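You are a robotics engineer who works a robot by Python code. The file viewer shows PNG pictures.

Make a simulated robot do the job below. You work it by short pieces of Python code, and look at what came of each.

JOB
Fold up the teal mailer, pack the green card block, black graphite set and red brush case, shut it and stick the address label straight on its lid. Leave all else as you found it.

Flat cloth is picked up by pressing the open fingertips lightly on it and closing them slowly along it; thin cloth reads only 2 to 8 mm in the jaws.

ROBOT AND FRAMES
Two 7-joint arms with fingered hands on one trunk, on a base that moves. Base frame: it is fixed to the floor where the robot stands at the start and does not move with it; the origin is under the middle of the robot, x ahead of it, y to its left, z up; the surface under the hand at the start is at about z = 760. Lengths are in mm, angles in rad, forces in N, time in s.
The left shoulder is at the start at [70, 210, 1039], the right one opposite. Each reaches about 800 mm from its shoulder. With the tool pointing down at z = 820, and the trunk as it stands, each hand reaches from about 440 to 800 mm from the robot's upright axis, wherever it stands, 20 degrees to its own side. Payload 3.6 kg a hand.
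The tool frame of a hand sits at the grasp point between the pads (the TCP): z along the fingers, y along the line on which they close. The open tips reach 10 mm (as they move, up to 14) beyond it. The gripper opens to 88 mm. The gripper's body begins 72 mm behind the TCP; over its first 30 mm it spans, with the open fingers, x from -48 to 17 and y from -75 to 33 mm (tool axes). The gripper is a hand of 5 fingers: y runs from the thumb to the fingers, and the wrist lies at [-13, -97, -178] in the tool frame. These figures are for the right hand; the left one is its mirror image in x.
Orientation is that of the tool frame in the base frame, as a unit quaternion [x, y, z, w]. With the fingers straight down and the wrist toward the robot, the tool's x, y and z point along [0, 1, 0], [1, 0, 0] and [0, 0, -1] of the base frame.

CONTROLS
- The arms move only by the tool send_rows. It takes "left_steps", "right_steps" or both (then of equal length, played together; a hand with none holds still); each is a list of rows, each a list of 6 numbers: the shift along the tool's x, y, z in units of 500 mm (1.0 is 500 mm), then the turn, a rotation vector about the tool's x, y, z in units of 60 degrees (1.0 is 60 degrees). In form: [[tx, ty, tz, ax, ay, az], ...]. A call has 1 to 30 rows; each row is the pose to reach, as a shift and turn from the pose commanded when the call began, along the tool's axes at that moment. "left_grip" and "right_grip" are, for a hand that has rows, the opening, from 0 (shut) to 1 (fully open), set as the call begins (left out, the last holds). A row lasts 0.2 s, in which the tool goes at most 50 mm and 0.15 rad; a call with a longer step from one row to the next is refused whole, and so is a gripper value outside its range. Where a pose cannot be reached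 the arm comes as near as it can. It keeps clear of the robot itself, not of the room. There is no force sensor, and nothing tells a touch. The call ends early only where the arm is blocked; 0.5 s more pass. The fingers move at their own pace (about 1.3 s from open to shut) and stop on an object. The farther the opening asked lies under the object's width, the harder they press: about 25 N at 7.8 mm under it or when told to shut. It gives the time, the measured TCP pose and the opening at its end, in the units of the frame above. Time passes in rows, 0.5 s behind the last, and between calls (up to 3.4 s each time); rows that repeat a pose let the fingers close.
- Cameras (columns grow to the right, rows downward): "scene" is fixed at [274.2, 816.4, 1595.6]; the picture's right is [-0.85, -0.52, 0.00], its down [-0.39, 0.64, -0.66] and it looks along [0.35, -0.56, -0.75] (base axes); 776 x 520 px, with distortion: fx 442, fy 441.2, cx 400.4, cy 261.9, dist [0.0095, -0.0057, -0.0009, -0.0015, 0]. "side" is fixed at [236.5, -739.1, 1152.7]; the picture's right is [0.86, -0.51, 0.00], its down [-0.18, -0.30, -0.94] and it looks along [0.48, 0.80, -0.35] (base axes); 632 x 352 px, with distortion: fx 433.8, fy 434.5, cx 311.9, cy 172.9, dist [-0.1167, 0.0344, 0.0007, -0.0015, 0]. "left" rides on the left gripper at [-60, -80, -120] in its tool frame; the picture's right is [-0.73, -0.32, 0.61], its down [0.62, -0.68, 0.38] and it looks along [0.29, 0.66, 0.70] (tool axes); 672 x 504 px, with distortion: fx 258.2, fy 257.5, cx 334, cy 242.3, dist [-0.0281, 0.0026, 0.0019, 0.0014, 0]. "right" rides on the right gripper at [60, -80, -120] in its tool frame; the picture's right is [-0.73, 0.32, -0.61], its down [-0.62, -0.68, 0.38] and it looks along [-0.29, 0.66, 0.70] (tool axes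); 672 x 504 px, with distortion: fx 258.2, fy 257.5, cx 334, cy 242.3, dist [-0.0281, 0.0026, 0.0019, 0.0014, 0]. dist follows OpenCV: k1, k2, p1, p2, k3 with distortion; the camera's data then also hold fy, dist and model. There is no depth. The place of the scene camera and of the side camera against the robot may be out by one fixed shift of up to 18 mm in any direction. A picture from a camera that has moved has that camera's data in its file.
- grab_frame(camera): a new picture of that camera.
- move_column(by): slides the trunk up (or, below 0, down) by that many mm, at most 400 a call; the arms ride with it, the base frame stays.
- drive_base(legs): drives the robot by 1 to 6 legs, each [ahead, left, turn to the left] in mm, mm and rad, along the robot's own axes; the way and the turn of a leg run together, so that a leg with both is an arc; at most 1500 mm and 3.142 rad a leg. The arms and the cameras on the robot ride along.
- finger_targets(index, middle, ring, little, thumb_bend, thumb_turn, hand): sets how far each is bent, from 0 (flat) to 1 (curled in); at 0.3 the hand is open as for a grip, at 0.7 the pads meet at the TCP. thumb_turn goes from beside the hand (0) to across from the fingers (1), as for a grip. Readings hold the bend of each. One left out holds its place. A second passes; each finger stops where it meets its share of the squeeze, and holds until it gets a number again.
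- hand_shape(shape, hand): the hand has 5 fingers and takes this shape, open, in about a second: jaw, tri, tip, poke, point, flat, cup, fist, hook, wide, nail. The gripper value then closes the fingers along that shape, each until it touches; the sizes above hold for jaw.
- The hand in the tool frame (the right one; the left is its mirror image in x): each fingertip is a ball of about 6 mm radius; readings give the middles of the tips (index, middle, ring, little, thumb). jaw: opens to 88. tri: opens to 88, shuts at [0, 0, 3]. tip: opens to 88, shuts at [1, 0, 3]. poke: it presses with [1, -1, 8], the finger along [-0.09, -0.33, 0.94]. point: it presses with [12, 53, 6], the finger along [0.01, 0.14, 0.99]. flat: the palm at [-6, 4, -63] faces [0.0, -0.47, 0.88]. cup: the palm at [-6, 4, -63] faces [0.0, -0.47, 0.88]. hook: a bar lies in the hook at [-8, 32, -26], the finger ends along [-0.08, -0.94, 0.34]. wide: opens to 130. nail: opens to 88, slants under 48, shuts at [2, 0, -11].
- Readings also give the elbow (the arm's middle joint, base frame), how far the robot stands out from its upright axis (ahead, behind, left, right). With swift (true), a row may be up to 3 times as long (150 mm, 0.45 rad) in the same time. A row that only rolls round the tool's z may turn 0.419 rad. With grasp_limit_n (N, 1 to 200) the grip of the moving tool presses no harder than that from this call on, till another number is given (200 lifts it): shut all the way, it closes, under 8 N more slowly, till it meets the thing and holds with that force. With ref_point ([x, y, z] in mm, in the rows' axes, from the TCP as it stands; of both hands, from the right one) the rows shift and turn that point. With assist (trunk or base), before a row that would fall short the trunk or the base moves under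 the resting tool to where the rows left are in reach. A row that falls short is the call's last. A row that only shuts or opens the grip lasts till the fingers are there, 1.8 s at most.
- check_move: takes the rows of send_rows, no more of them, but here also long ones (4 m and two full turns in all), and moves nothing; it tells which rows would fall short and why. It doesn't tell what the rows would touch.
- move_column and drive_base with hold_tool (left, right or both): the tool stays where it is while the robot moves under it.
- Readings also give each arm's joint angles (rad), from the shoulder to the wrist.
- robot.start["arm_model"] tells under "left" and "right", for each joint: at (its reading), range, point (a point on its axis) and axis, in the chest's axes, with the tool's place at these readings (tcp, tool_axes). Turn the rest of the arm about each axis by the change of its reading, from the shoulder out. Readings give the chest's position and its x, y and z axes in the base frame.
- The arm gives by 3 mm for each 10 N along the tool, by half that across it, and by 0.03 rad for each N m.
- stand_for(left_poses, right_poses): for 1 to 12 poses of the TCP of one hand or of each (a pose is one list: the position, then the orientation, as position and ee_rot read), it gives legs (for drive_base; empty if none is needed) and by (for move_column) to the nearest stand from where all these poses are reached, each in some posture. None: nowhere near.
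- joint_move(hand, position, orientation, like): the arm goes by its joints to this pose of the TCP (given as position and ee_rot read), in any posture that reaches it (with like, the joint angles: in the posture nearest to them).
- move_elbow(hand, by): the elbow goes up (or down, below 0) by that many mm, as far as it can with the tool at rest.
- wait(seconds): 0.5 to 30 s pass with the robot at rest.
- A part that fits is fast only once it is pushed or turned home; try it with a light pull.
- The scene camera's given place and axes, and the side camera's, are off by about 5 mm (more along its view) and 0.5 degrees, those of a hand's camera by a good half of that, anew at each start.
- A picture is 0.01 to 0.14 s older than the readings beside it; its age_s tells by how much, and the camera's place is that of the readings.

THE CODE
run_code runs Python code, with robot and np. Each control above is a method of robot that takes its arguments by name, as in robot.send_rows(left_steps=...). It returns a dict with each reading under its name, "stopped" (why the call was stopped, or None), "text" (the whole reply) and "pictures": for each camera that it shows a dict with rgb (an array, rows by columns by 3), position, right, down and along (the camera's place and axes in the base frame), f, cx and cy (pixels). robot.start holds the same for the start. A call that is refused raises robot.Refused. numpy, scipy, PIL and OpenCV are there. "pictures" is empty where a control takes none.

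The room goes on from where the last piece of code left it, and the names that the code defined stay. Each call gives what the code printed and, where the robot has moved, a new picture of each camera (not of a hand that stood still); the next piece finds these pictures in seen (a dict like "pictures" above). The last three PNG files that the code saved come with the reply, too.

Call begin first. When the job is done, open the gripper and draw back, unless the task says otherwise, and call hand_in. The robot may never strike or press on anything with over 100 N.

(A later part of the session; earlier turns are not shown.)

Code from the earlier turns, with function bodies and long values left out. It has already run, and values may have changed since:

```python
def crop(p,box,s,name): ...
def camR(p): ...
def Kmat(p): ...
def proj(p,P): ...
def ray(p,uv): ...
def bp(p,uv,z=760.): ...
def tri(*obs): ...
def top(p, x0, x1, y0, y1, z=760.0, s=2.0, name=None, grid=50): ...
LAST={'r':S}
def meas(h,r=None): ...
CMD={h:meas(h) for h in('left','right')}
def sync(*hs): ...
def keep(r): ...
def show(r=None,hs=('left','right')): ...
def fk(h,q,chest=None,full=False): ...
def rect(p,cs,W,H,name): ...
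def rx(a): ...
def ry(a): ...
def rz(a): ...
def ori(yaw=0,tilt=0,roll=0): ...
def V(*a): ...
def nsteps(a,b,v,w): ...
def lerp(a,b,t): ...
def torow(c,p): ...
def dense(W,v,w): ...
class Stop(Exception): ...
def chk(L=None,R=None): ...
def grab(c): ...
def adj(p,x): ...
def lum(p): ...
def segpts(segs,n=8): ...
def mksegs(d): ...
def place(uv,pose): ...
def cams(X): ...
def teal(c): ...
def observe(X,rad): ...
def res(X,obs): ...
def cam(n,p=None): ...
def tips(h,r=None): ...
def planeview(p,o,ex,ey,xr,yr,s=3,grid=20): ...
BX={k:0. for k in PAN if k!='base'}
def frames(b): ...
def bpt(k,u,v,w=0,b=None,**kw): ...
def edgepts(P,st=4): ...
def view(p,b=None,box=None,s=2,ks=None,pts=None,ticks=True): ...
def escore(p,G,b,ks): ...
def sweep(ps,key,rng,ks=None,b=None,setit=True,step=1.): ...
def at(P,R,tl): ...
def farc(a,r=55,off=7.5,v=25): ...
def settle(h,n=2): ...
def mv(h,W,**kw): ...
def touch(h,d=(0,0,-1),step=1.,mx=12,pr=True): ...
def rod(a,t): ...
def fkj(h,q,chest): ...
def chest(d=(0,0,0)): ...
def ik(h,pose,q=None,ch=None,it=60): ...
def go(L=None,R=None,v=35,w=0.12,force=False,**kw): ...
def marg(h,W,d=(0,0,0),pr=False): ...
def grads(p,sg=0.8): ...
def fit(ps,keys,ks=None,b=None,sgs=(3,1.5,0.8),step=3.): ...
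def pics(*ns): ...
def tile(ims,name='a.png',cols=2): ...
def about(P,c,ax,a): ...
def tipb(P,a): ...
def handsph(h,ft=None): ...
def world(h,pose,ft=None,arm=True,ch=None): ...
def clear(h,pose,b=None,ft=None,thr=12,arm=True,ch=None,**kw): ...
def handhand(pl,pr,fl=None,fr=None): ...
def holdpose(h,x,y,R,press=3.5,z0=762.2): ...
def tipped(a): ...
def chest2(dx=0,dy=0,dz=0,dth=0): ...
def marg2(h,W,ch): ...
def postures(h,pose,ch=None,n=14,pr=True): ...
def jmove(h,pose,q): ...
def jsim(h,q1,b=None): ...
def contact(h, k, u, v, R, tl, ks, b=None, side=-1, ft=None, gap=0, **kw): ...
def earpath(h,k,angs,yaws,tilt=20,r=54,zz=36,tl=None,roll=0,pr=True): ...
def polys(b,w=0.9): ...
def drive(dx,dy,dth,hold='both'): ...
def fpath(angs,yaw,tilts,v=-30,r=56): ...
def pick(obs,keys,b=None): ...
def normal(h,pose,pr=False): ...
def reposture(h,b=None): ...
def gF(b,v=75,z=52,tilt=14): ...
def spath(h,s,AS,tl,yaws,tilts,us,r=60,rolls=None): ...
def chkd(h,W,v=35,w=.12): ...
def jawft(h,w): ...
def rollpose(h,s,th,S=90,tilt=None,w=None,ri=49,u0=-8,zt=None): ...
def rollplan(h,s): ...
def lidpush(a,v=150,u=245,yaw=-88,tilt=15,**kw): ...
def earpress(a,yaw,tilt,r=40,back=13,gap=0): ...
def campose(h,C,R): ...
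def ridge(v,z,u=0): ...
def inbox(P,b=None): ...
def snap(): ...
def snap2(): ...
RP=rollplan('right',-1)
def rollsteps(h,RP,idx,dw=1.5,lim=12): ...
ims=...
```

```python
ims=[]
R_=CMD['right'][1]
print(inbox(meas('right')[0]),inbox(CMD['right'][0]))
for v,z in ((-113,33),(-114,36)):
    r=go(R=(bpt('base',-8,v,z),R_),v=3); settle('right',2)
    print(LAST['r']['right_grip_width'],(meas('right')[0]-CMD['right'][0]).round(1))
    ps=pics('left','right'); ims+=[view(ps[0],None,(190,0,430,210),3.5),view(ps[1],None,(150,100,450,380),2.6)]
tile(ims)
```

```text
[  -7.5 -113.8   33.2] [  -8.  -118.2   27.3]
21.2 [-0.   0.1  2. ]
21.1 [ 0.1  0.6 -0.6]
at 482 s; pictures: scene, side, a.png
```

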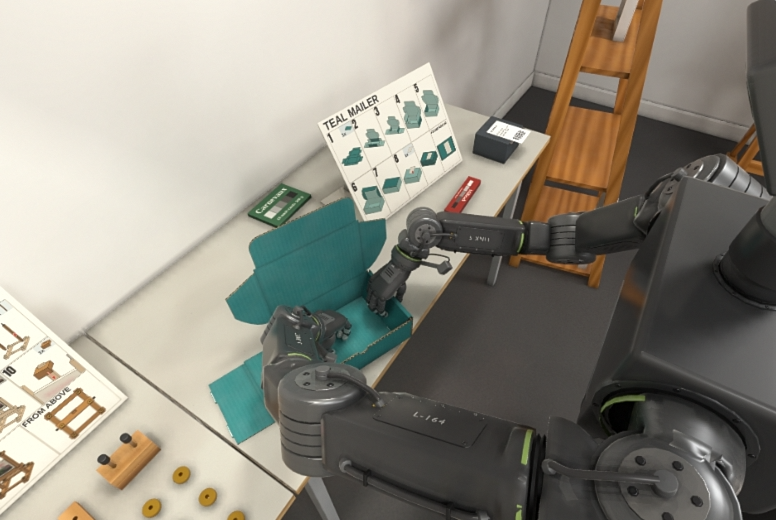

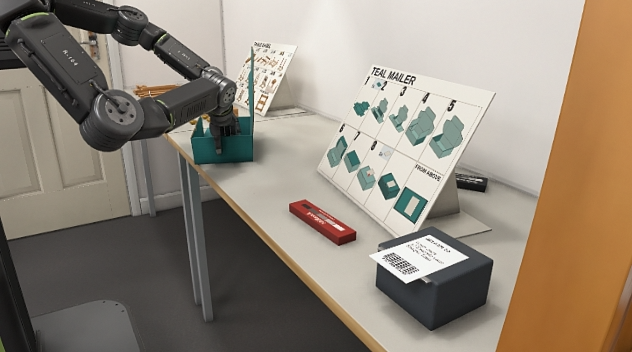

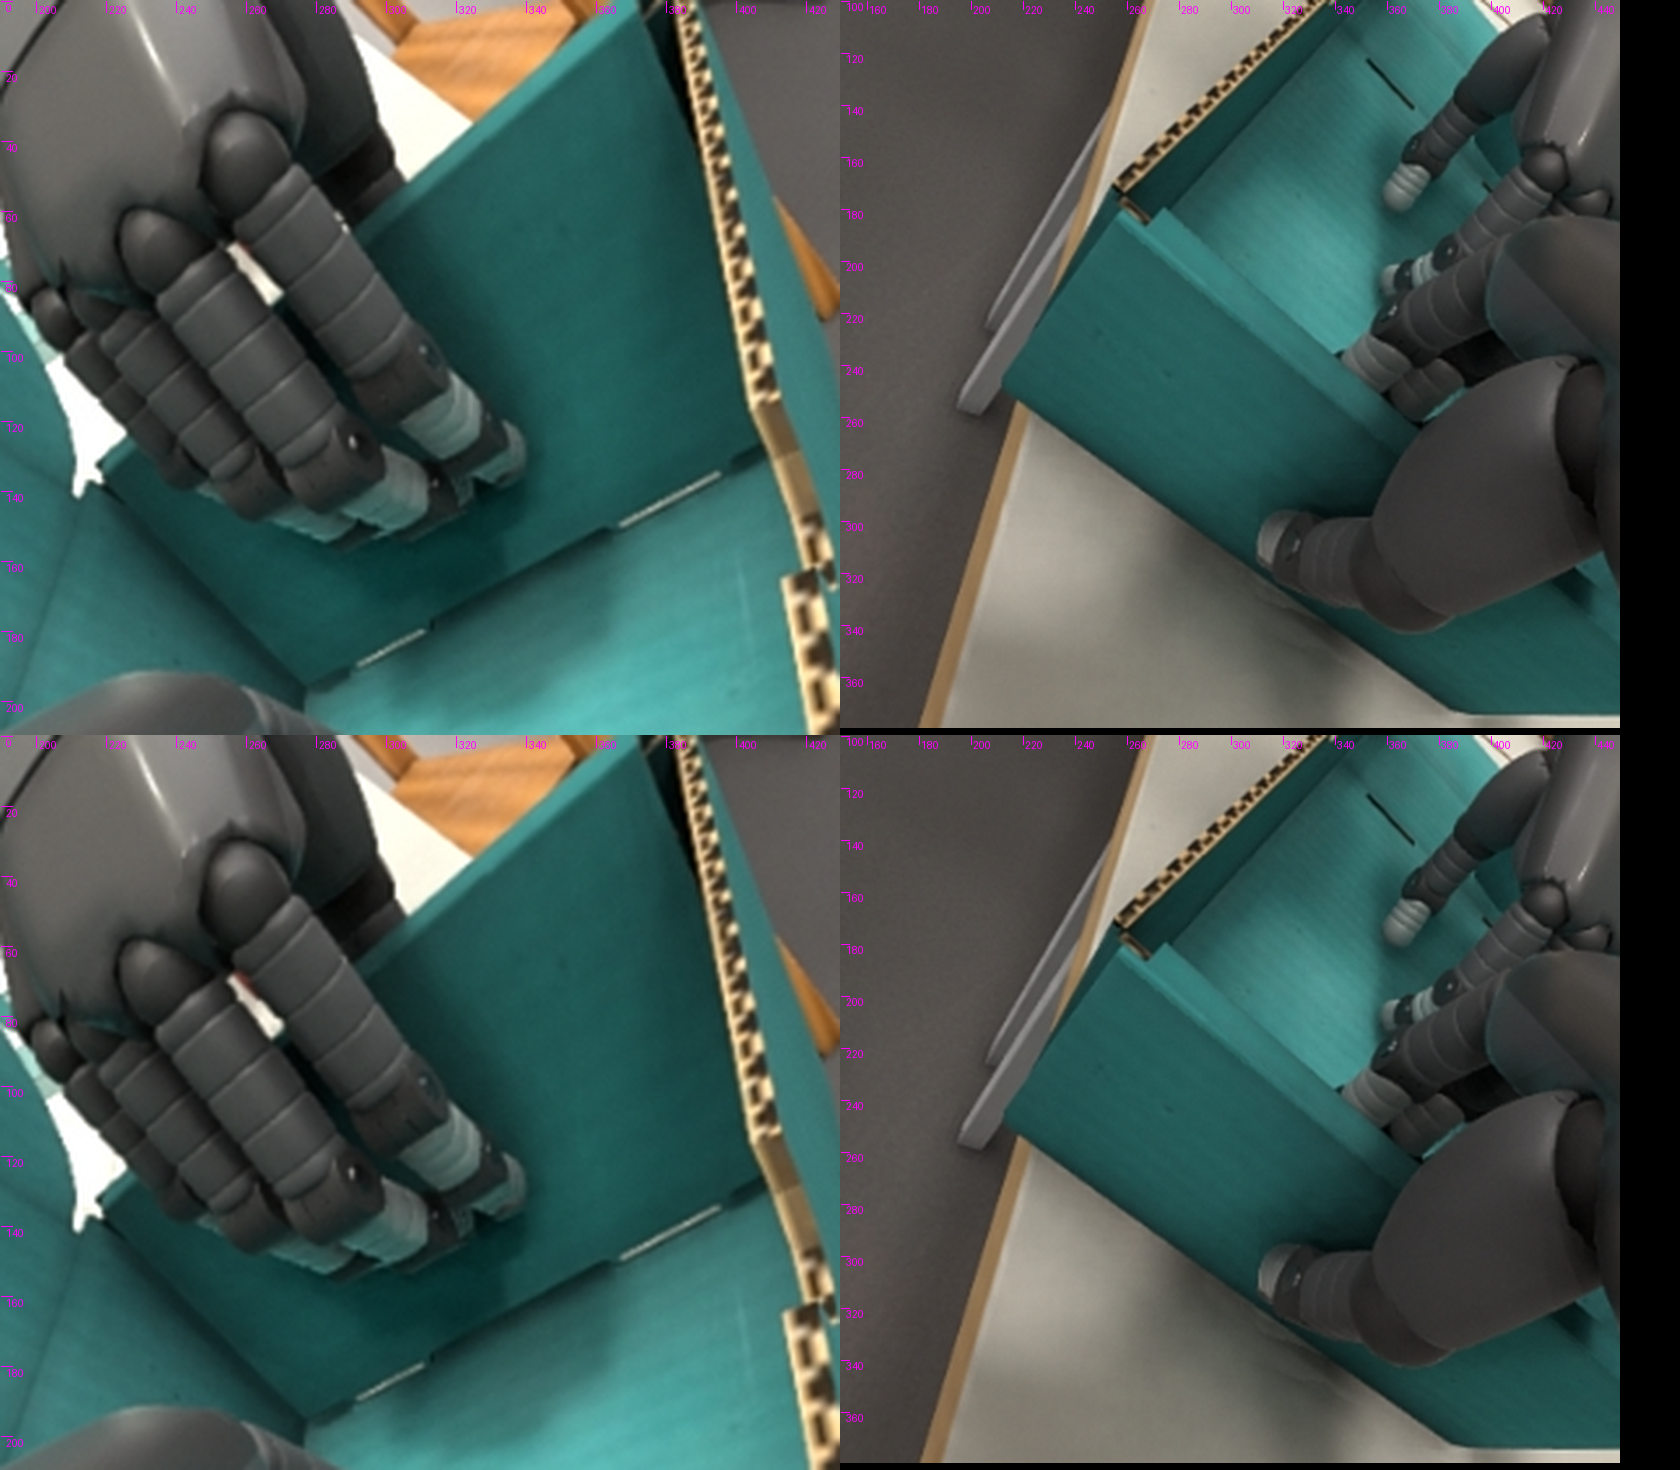

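```python
ims=[]
for v,z,w in ((-116,38,8),):
    r=go(R=(bpt('base',-8,v,z),R_),v=2,rg=w/88,lim=24); settle('right',4)
    print(LAST['r']['right_grip_width'],(meas('right')[0]-CMD['right'][0]).round(1),LAST['r']['right_bend'])
    ps=pics('left','right'); ims+=[view(ps[0],None,(190,0,430,210),3.5),view(ps[1],None,(150,100,450,380),2.6)]
tile(ims)
```

```text
8.9 [ 0.1 -0.2 -2. ] [0.67, 0.67, 0.64, 0.69, 0.67, 1.0]
at 485 s; pictures: scene, right, side, a.png
```

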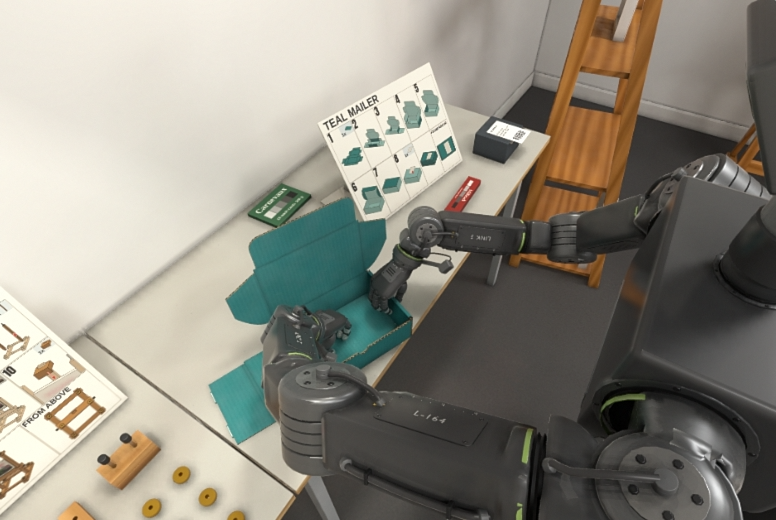

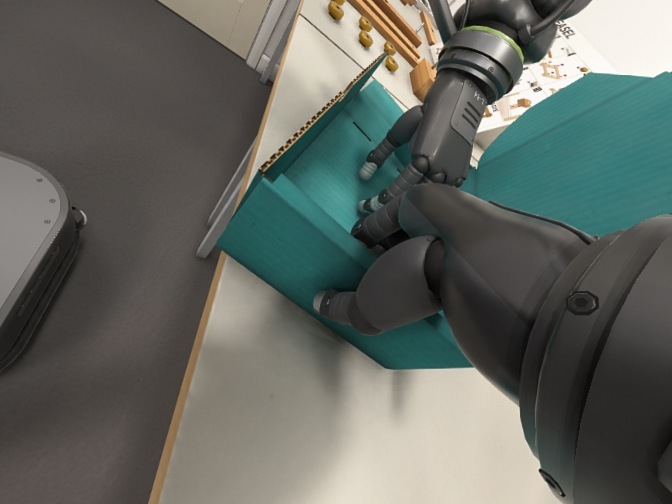

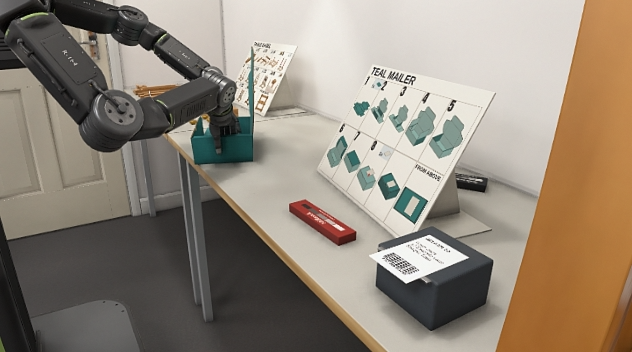

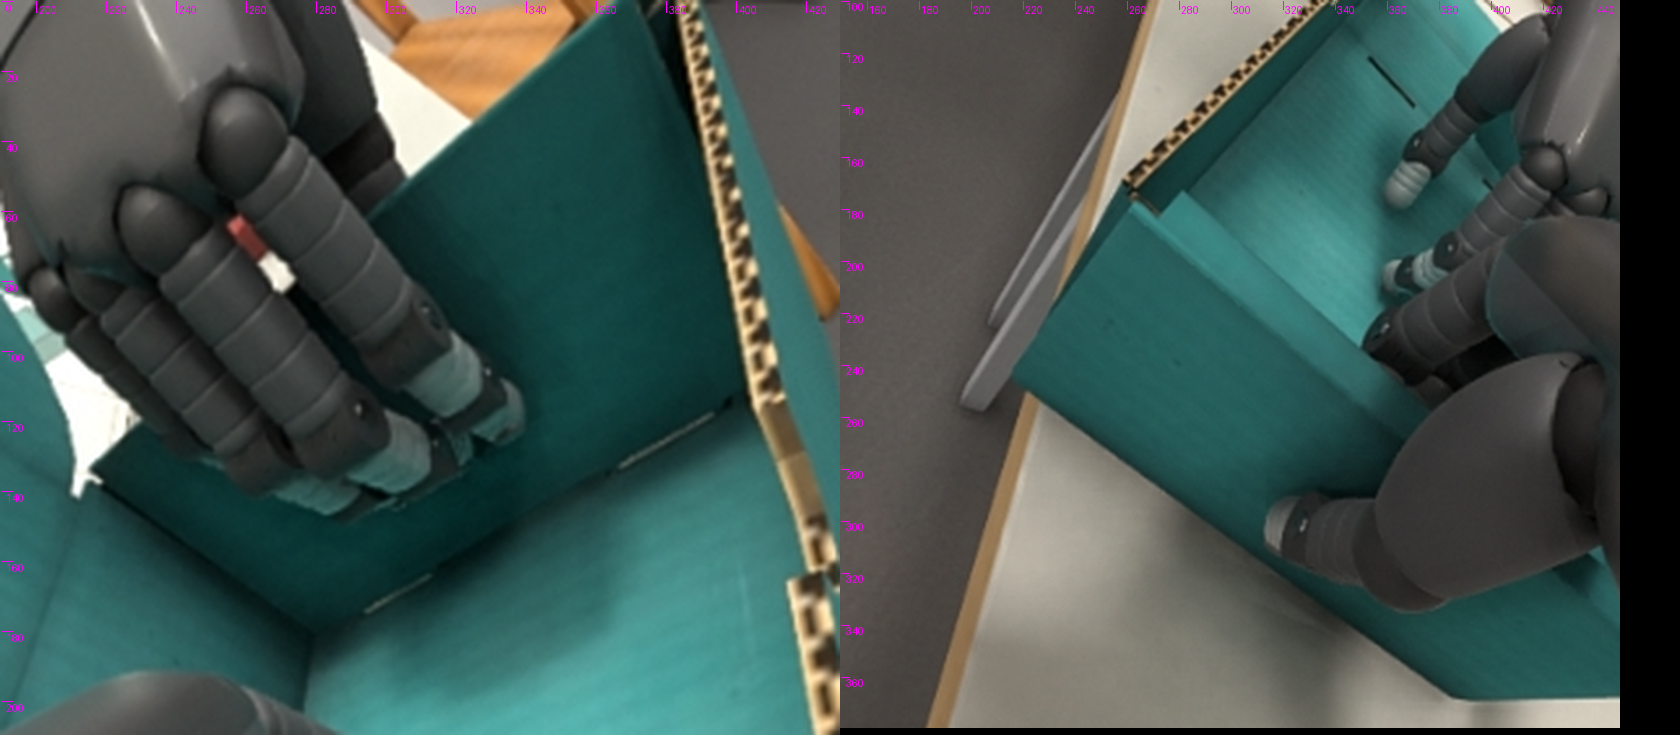

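```python
ims=[]
for v,z,w in ((-117,32,8),(-117.5,28,6)):
    r=go(R=(bpt('base',-8,v,z),R_),v=2,rg=w/88,lim=24); settle('right',3)
    print(LAST['r']['right_grip_width'],(meas('right')[0]-CMD['right'][0]).round(1),LAST['r']['right_bend'])
    ps=pics('left','right'); ims+=[view(ps[0],None,(250,70,420,200),5),view(ps[1],None,(200,140,400,320),3.6)]
tile(ims)
```

```text
8.5 [ 0.3  0.  -0.8] [0.66, 0.65, 0.64, 0.69, 0.67, 1.0]
8.6 [0.4 1.7 2.2] [0.67, 0.66, 0.66, 0.69, 0.67, 1.0]
at 489 s; pictures: scene, right, side, a.png
```

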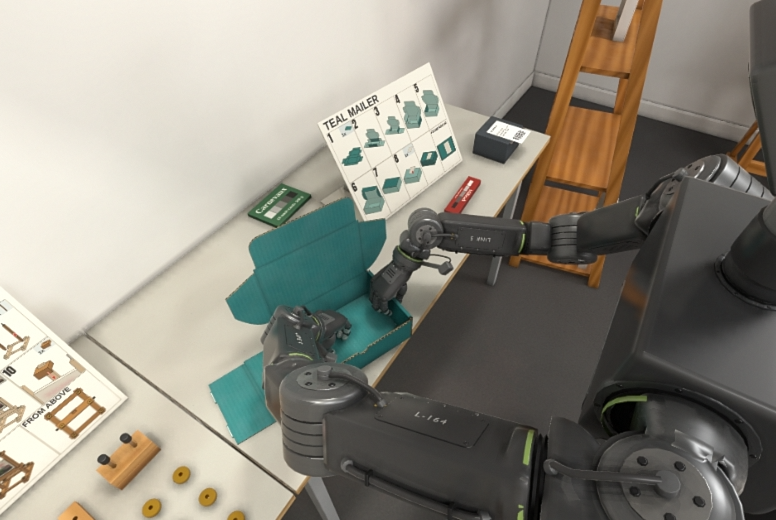

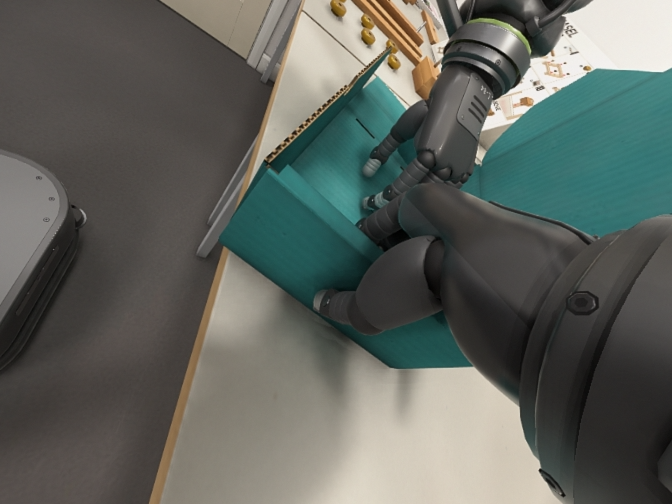

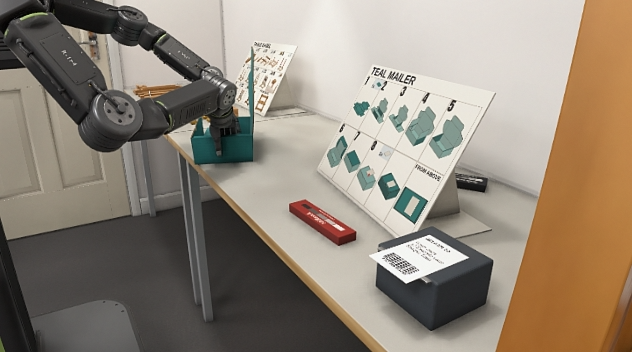

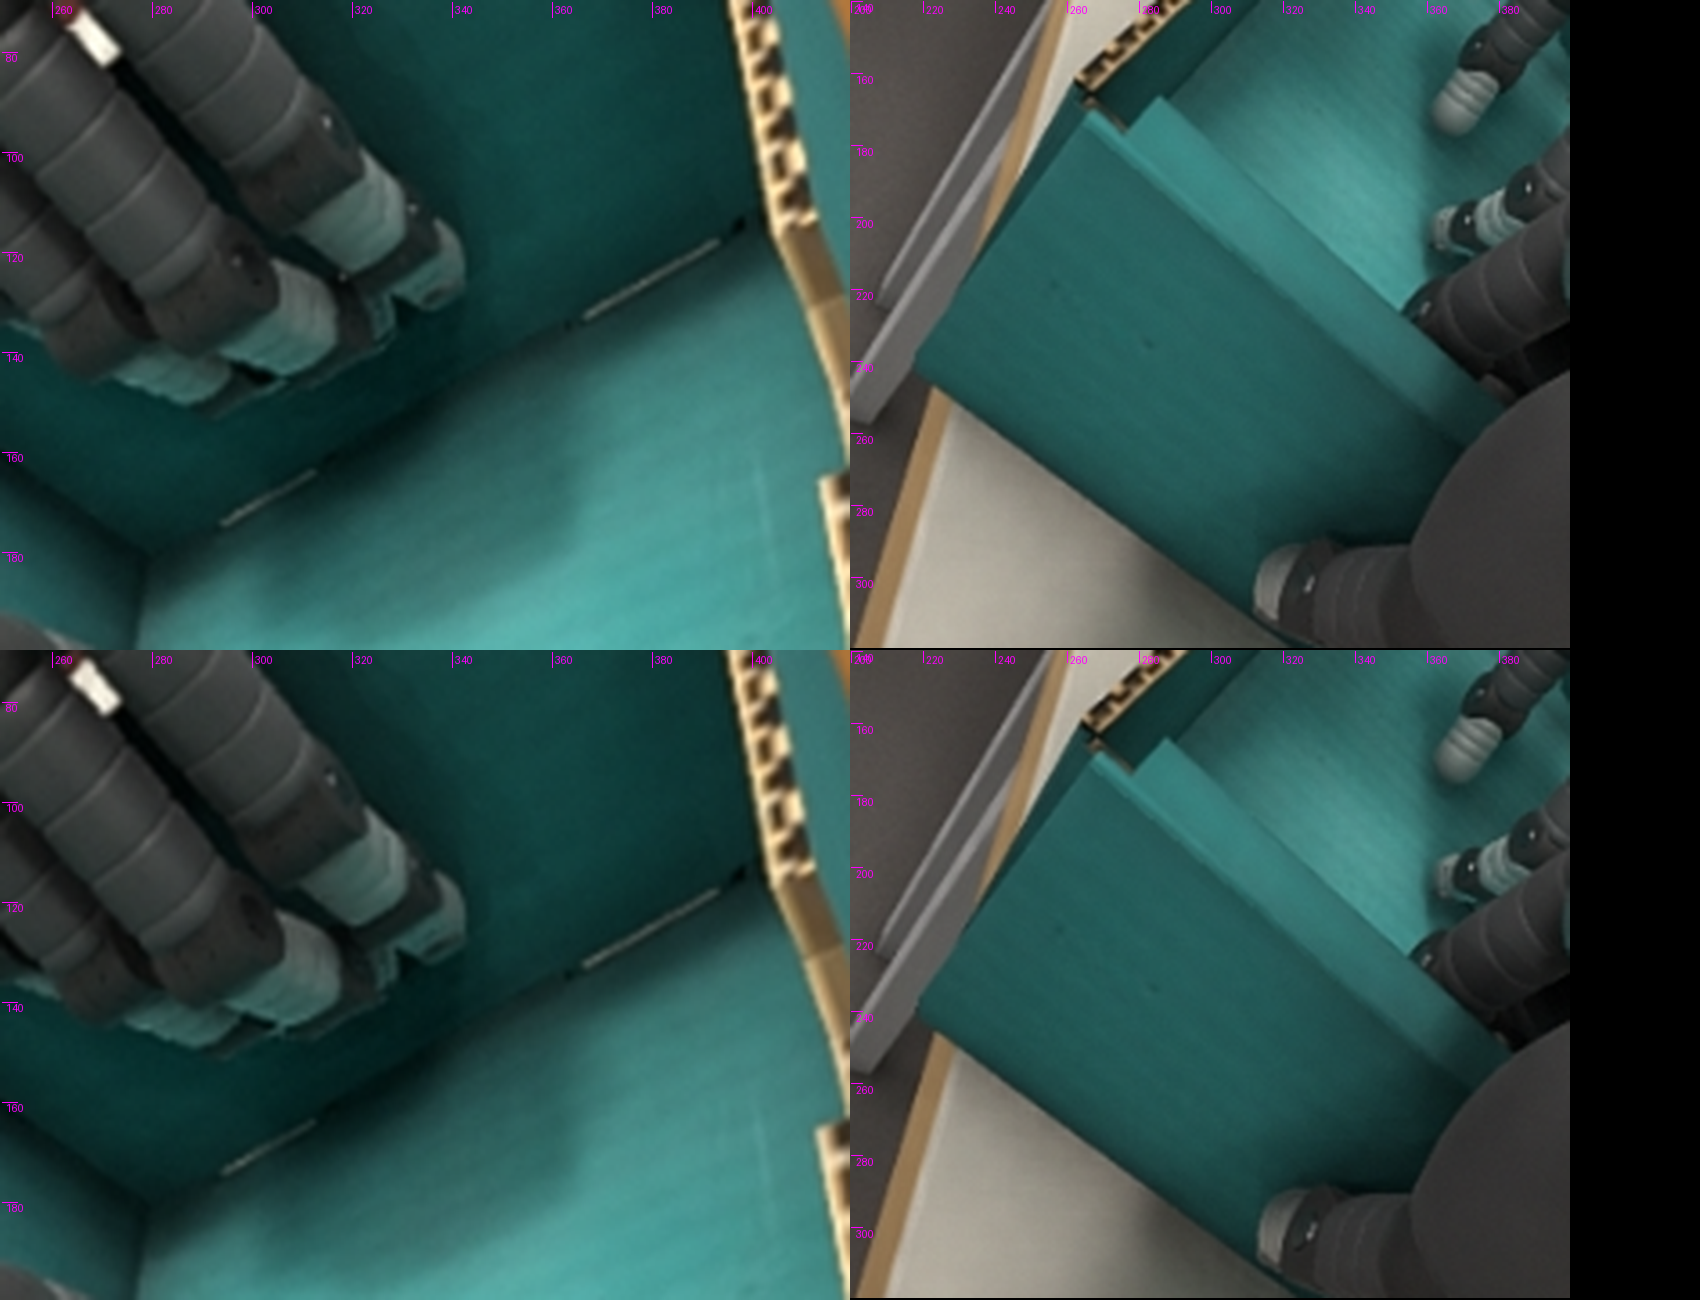

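```python
ims=[]
for v,z,w in ((-117,25,5),(-117,21,5)):
    r=go(R=(bpt('base',-8,v,z),R_),v=2,rg=w/88,lim=7); settle('right',3)
    print(LAST['r']['right_grip_width'],(meas('right')[0]-CMD['right'][0]).round(1),LAST['r']['right_bend'])
    ps=pics('left','right'); ims+=[view(ps[0],None,(250,70,420,200),5),view(ps[1],None,(200,140,400,320),3.6)]
tile(ims)
```

```text
7.4 [-0.1  1.3  1.5] [0.67, 0.66, 0.66, 0.69, 0.67, 1.0]
7.4 [0.6 0.8 3.7] [0.67, 0.66, 0.66, 0.69, 0.67, 1.0]
at 492 s; pictures: scene, right, side, a.png
```

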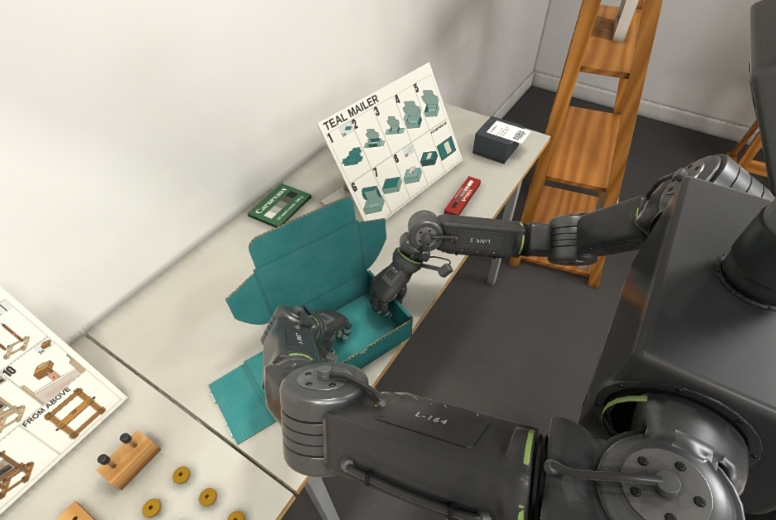

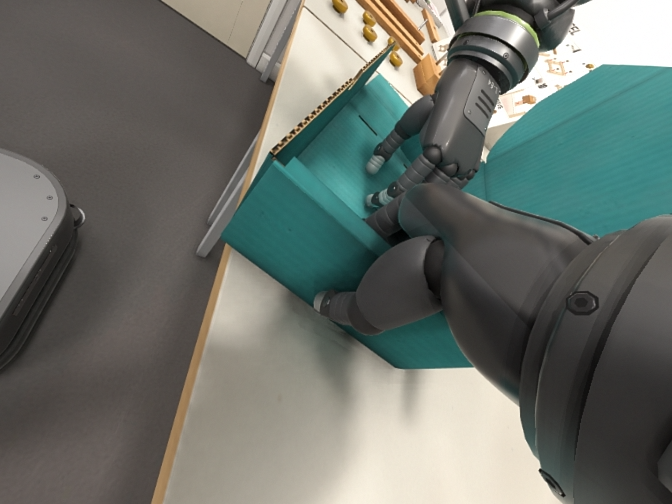

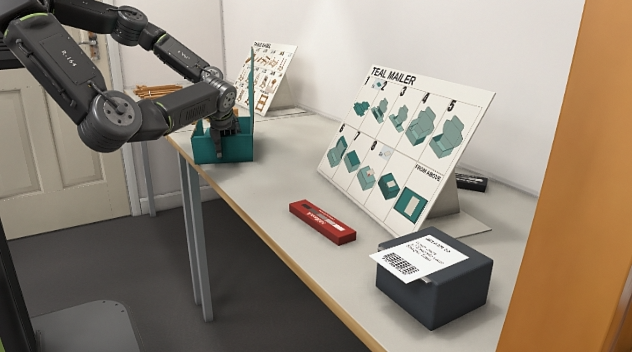

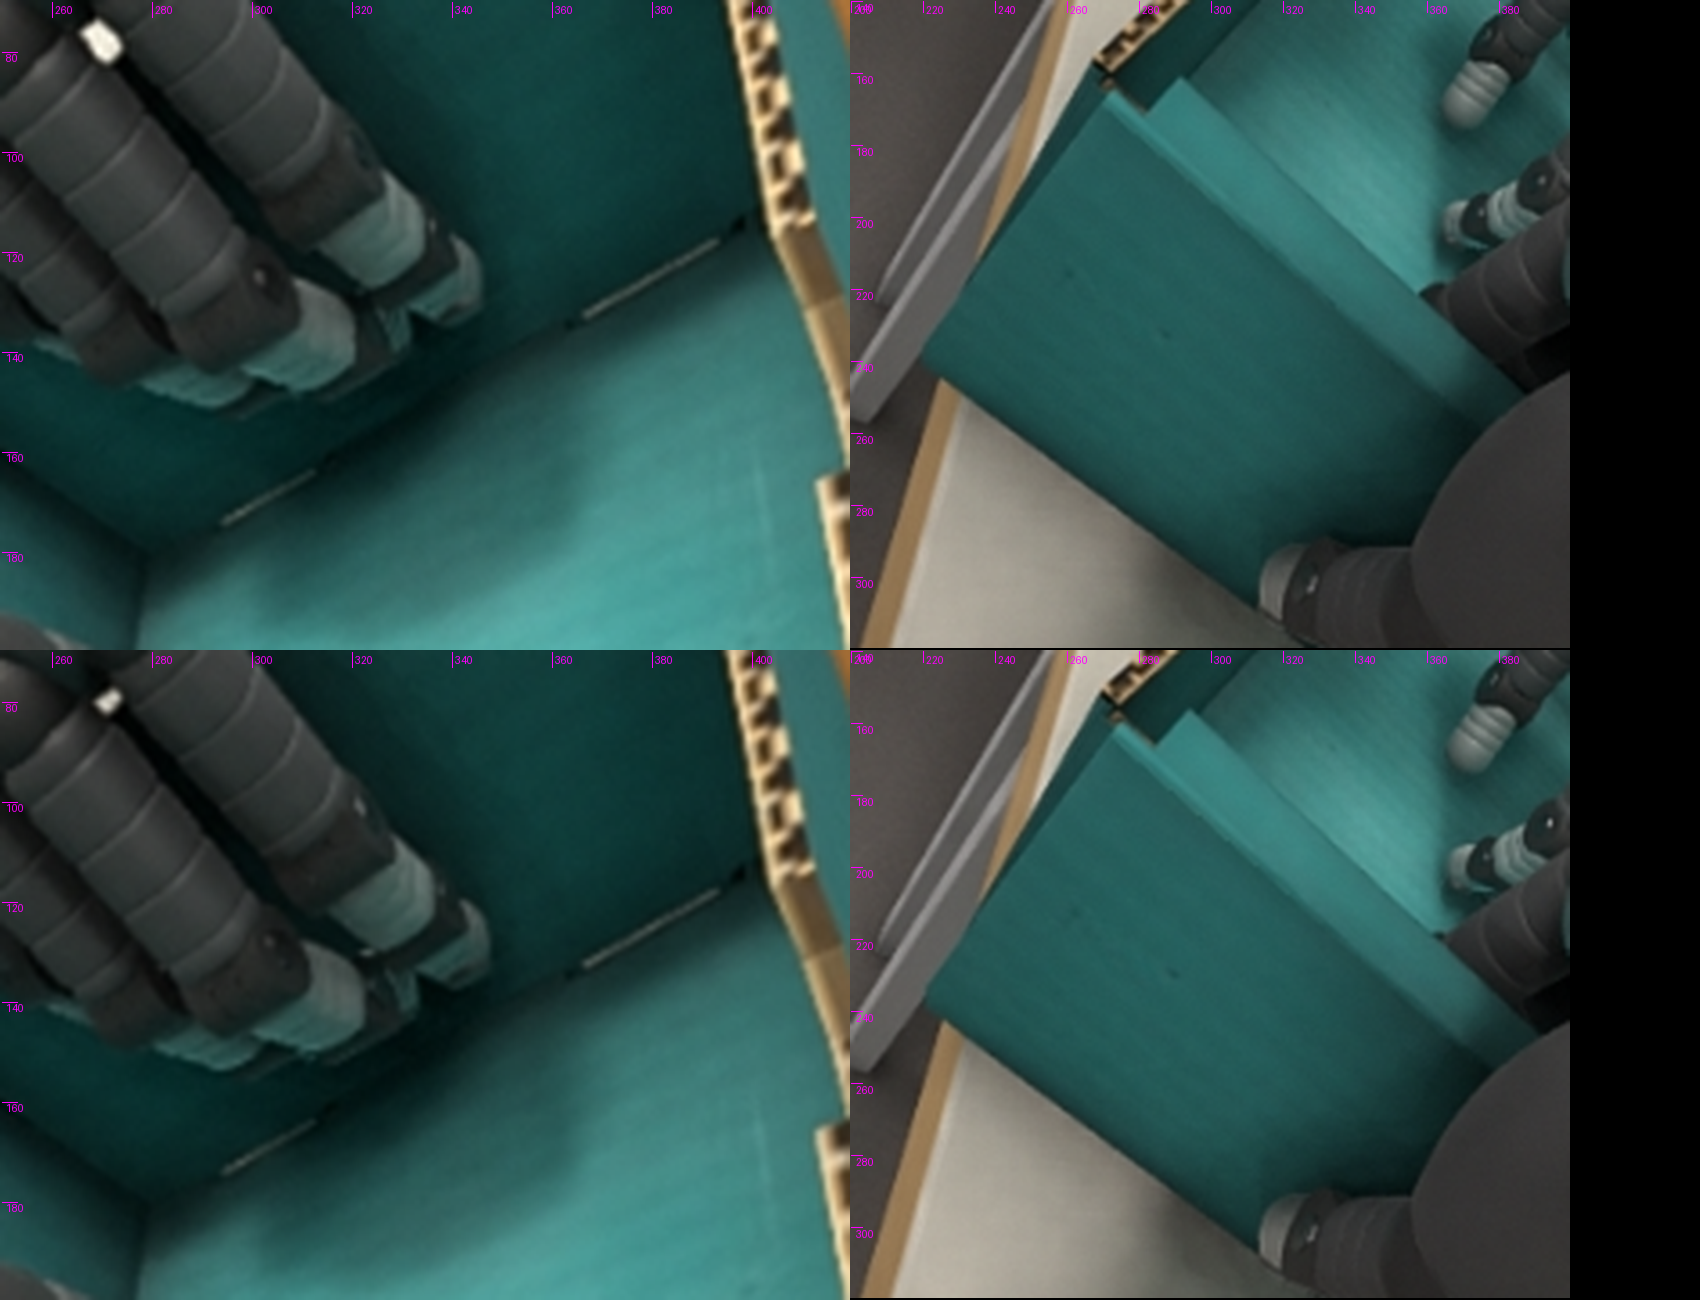

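```python
ims=[]
for v,z,w,l in ((-117,22,5,3),(-116,22,12,3)):
    r=go(R=(bpt('base',-8,v,z),R_),v=2,rg=w/88,lim=l); settle('right',5)
    print(LAST['r']['right_grip_width'],(meas('right')[0]-CMD['right'][0]).round(1),LAST['r']['right_bend'])
    ps=pics('left','right'); ims+=[view(ps[0],None,(250,70,420,200),5),view(ps[1],None,(200,140,400,320),3.6)]
tile(ims)
```

```text
7.5 [0.5 0.5 1.2] [0.67, 0.66, 0.66, 0.69, 0.68, 1.0]
9.9 [-0.   0.8 -0.8] [0.66, 0.65, 0.65, 0.67, 0.66, 1.0]
at 496 s; pictures: scene, right, side, a.png
```

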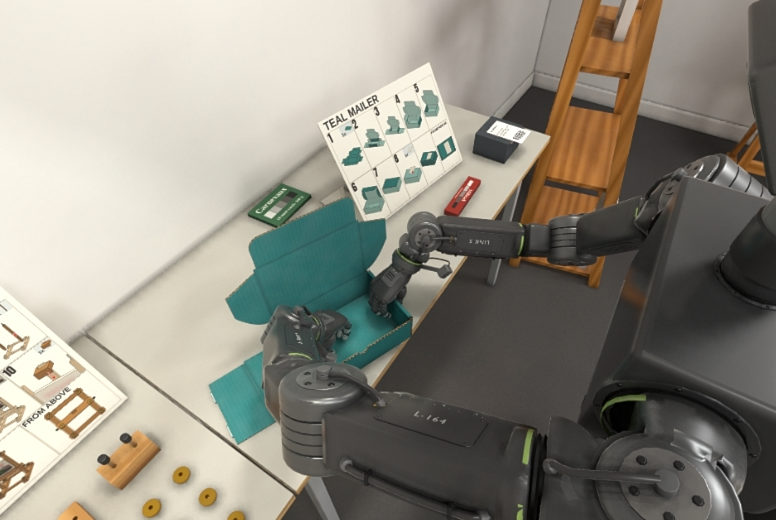

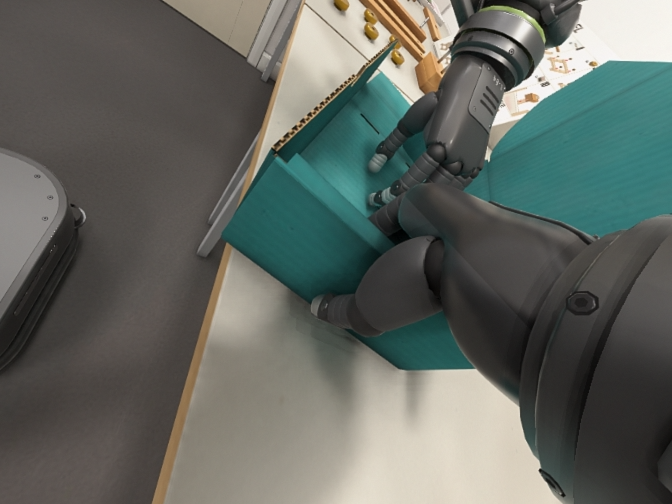

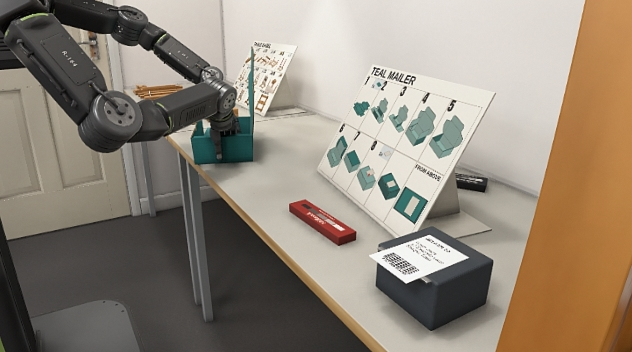

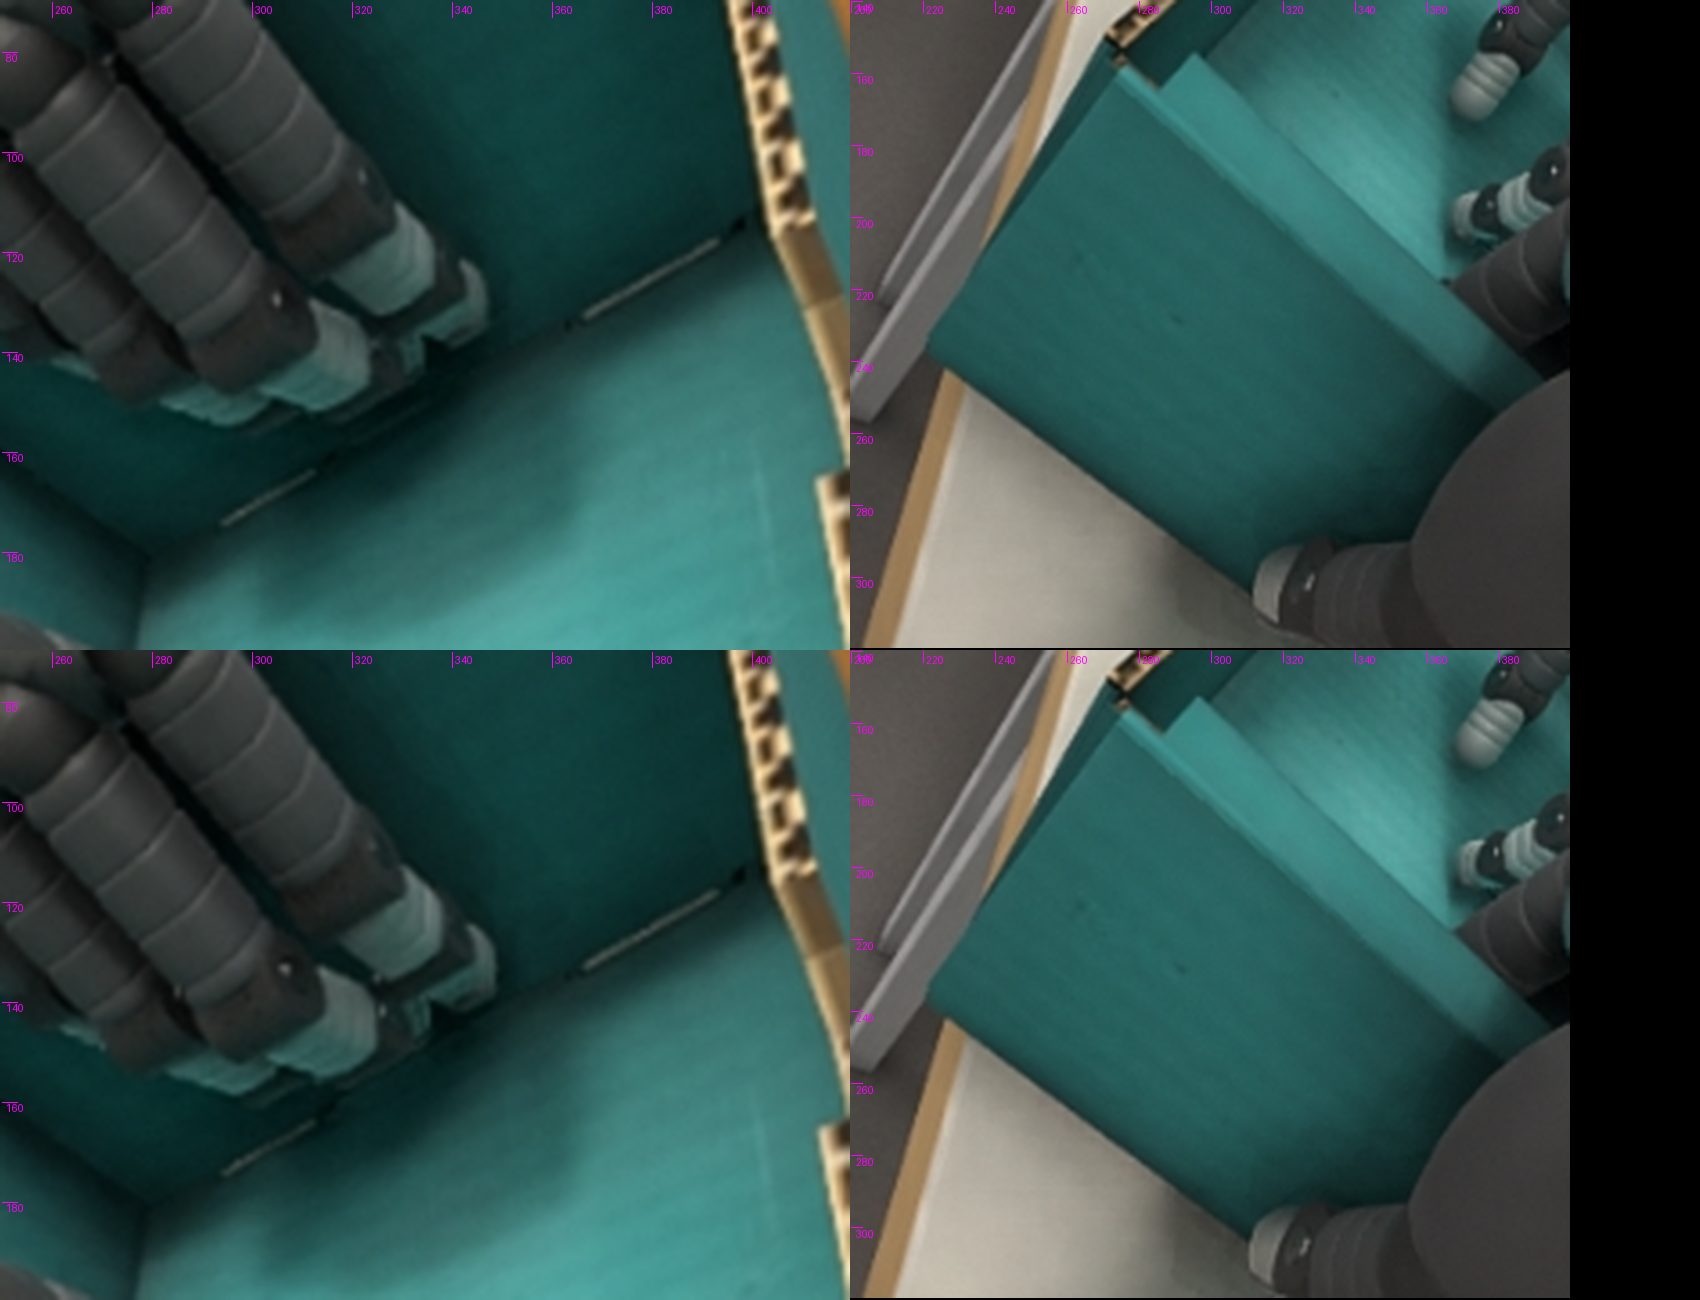

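```python
ims=[]
for v,z,w,l in ((-116,22,17,5),(-115,23,30,5)):
    r=go(R=(bpt('base',-8,v,z),R_),v=2,rg=w/88,lim=l); settle('right',4)
    print(LAST['r']['right_grip_width'],(meas('right')[0]-CMD['right'][0]).round(1),LAST['r']['right_bend'])
    ps=pics('left','right'); ims+=[view(ps[0],None,(250,70,420,200),5),view(ps[1],None,(200,140,400,320),3.6)]
tile(ims)
```

```text
15.8 [-0.   0.9 -0.9] [0.63, 0.63, 0.63, 0.62, 0.64, 1.0]
29.3 [-1.   1.7  0.9] [0.56, 0.56, 0.56, 0.57, 0.57, 1.0]
at 499 s; pictures: scene, right, side, a.png
```

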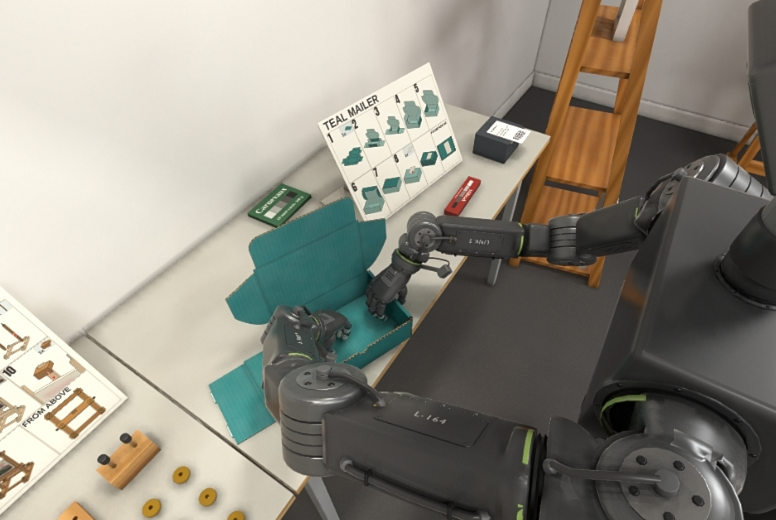

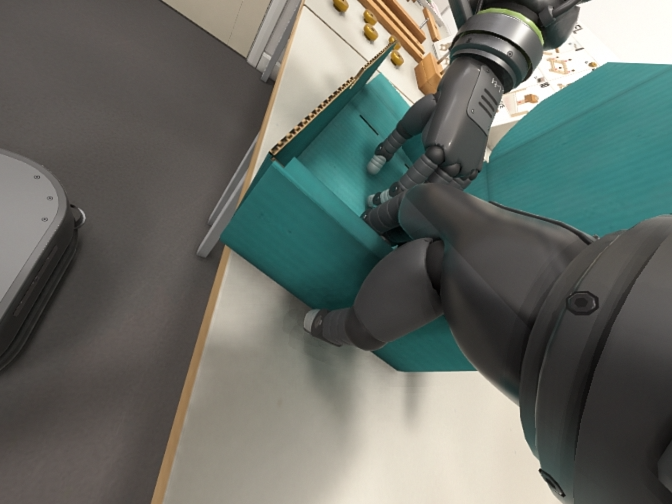

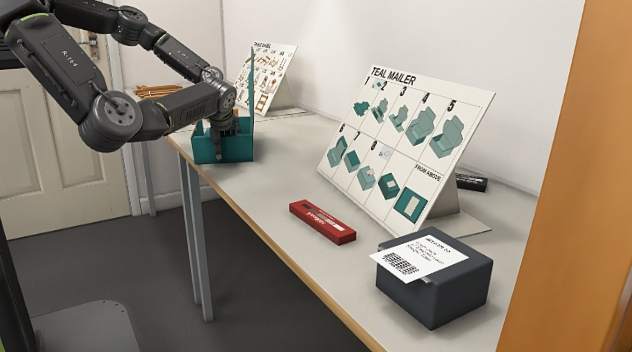

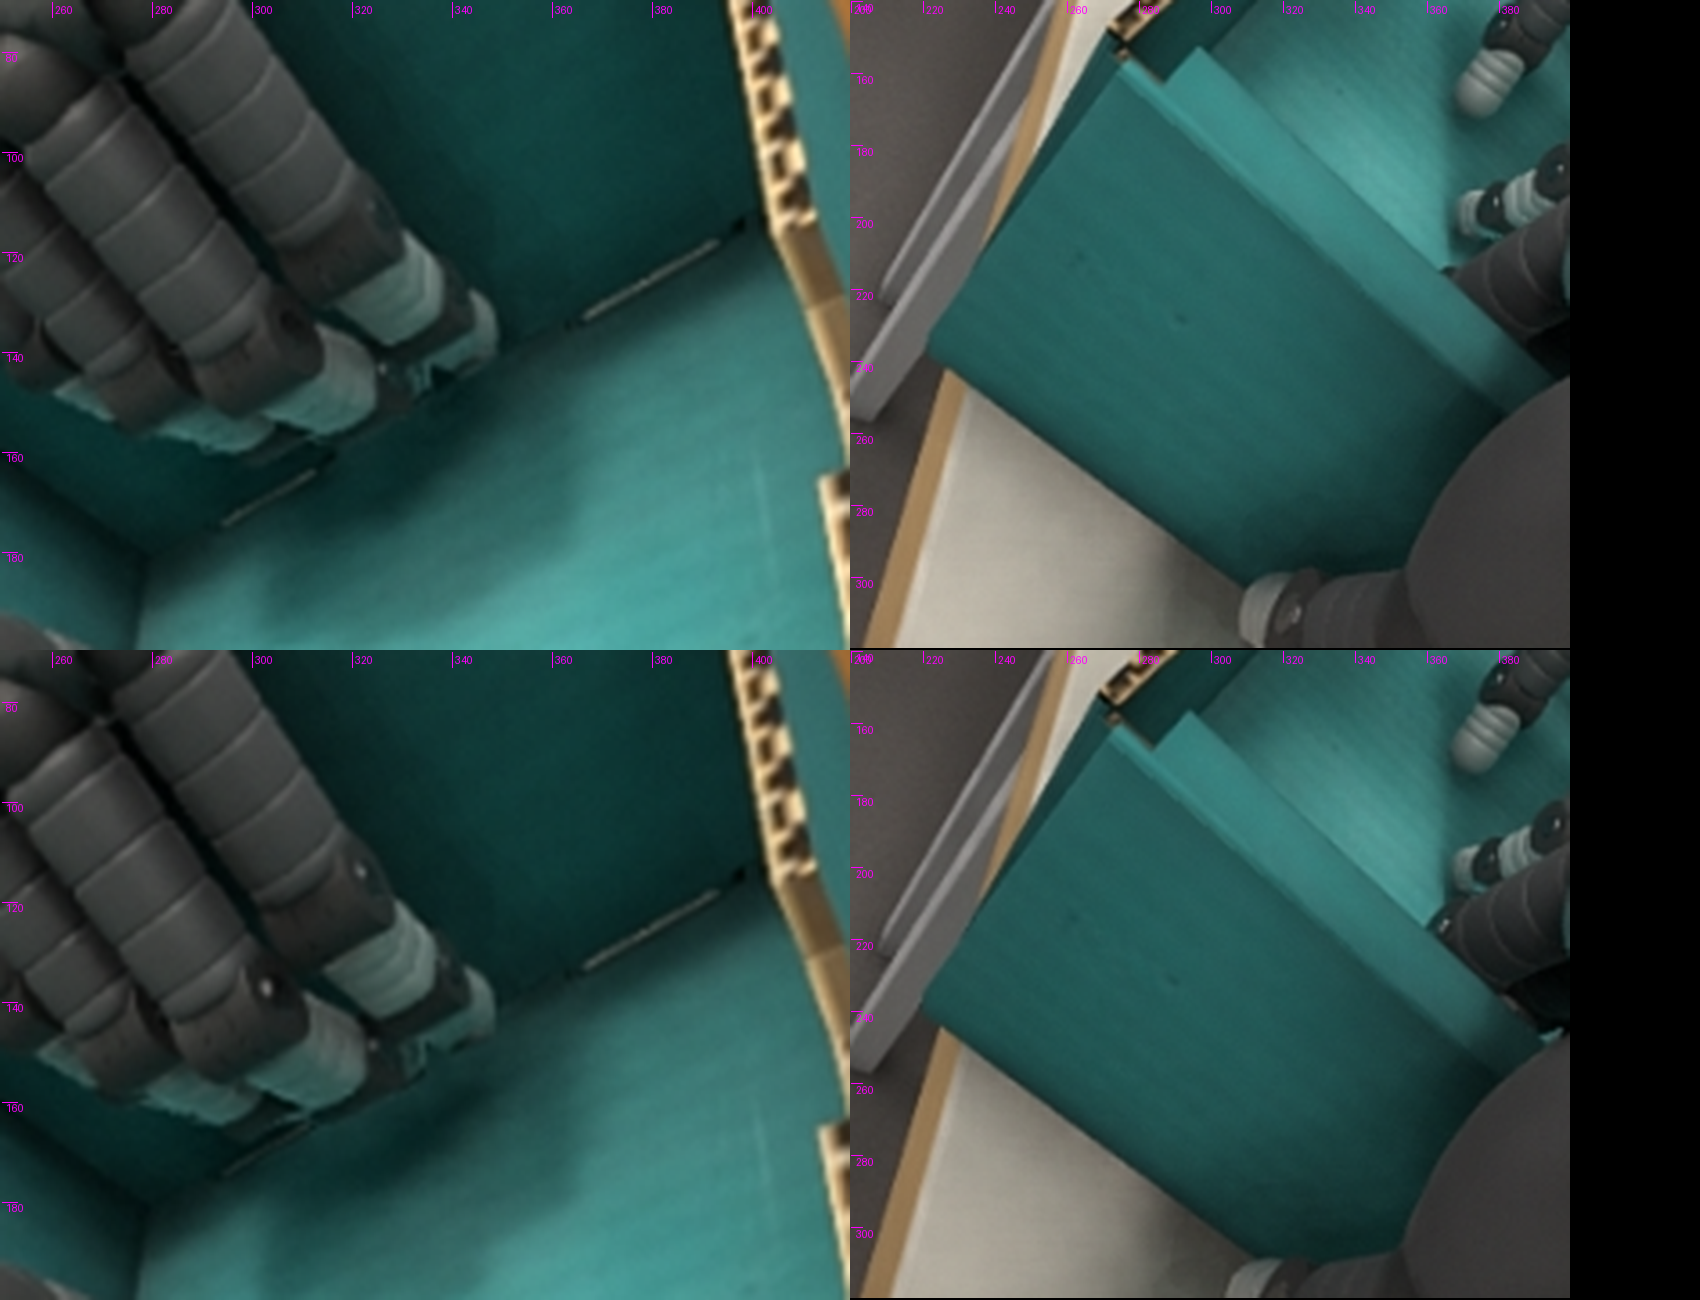

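```python
BX.update(SR=90,TR=88,IR=92,eBR=90,eFR=90)
ims=[]
go(R=(bpt('base',-8,-116,105),R_),v=15,rg=0.5)
ps=pics('left','right'); ims+=[view(ps[0],None,(270,90,410,190),6),view(ps[1],None,(180,160,400,320),3.6)]
print(fit(ps,['x','y','yaw'],['base','F','B','lid','tuck','SR','eFL','SL','IL'],sgs=(1.5,.8)))
go(R=[ridge(-116,100),ridge(-116,83)],v=15)
go(R=ridge(-116,75),v=4); settle('right',2)
print((meas('right')[0]-CMD['right'][0]).round(1),inbox(tips('right')).round(1)[:3].tolist())
ps=pics('left','right'); ims+=[view(ps[0],None,(270,90,410,190),6),view(ps[1],None,(180,160,400,320),3.6)]
tile(ims)
```

```text
{'x': 632.6, 'y': 454.7, 'yaw': -20.9}
[0.2 0.6 6.2] [[-7.0, -115.5, 82.8], [6.4, -115.6, 82.9], [20.9, -115.6, 85.3]]
at 503 s; pictures: scene, right, side, a.png
```

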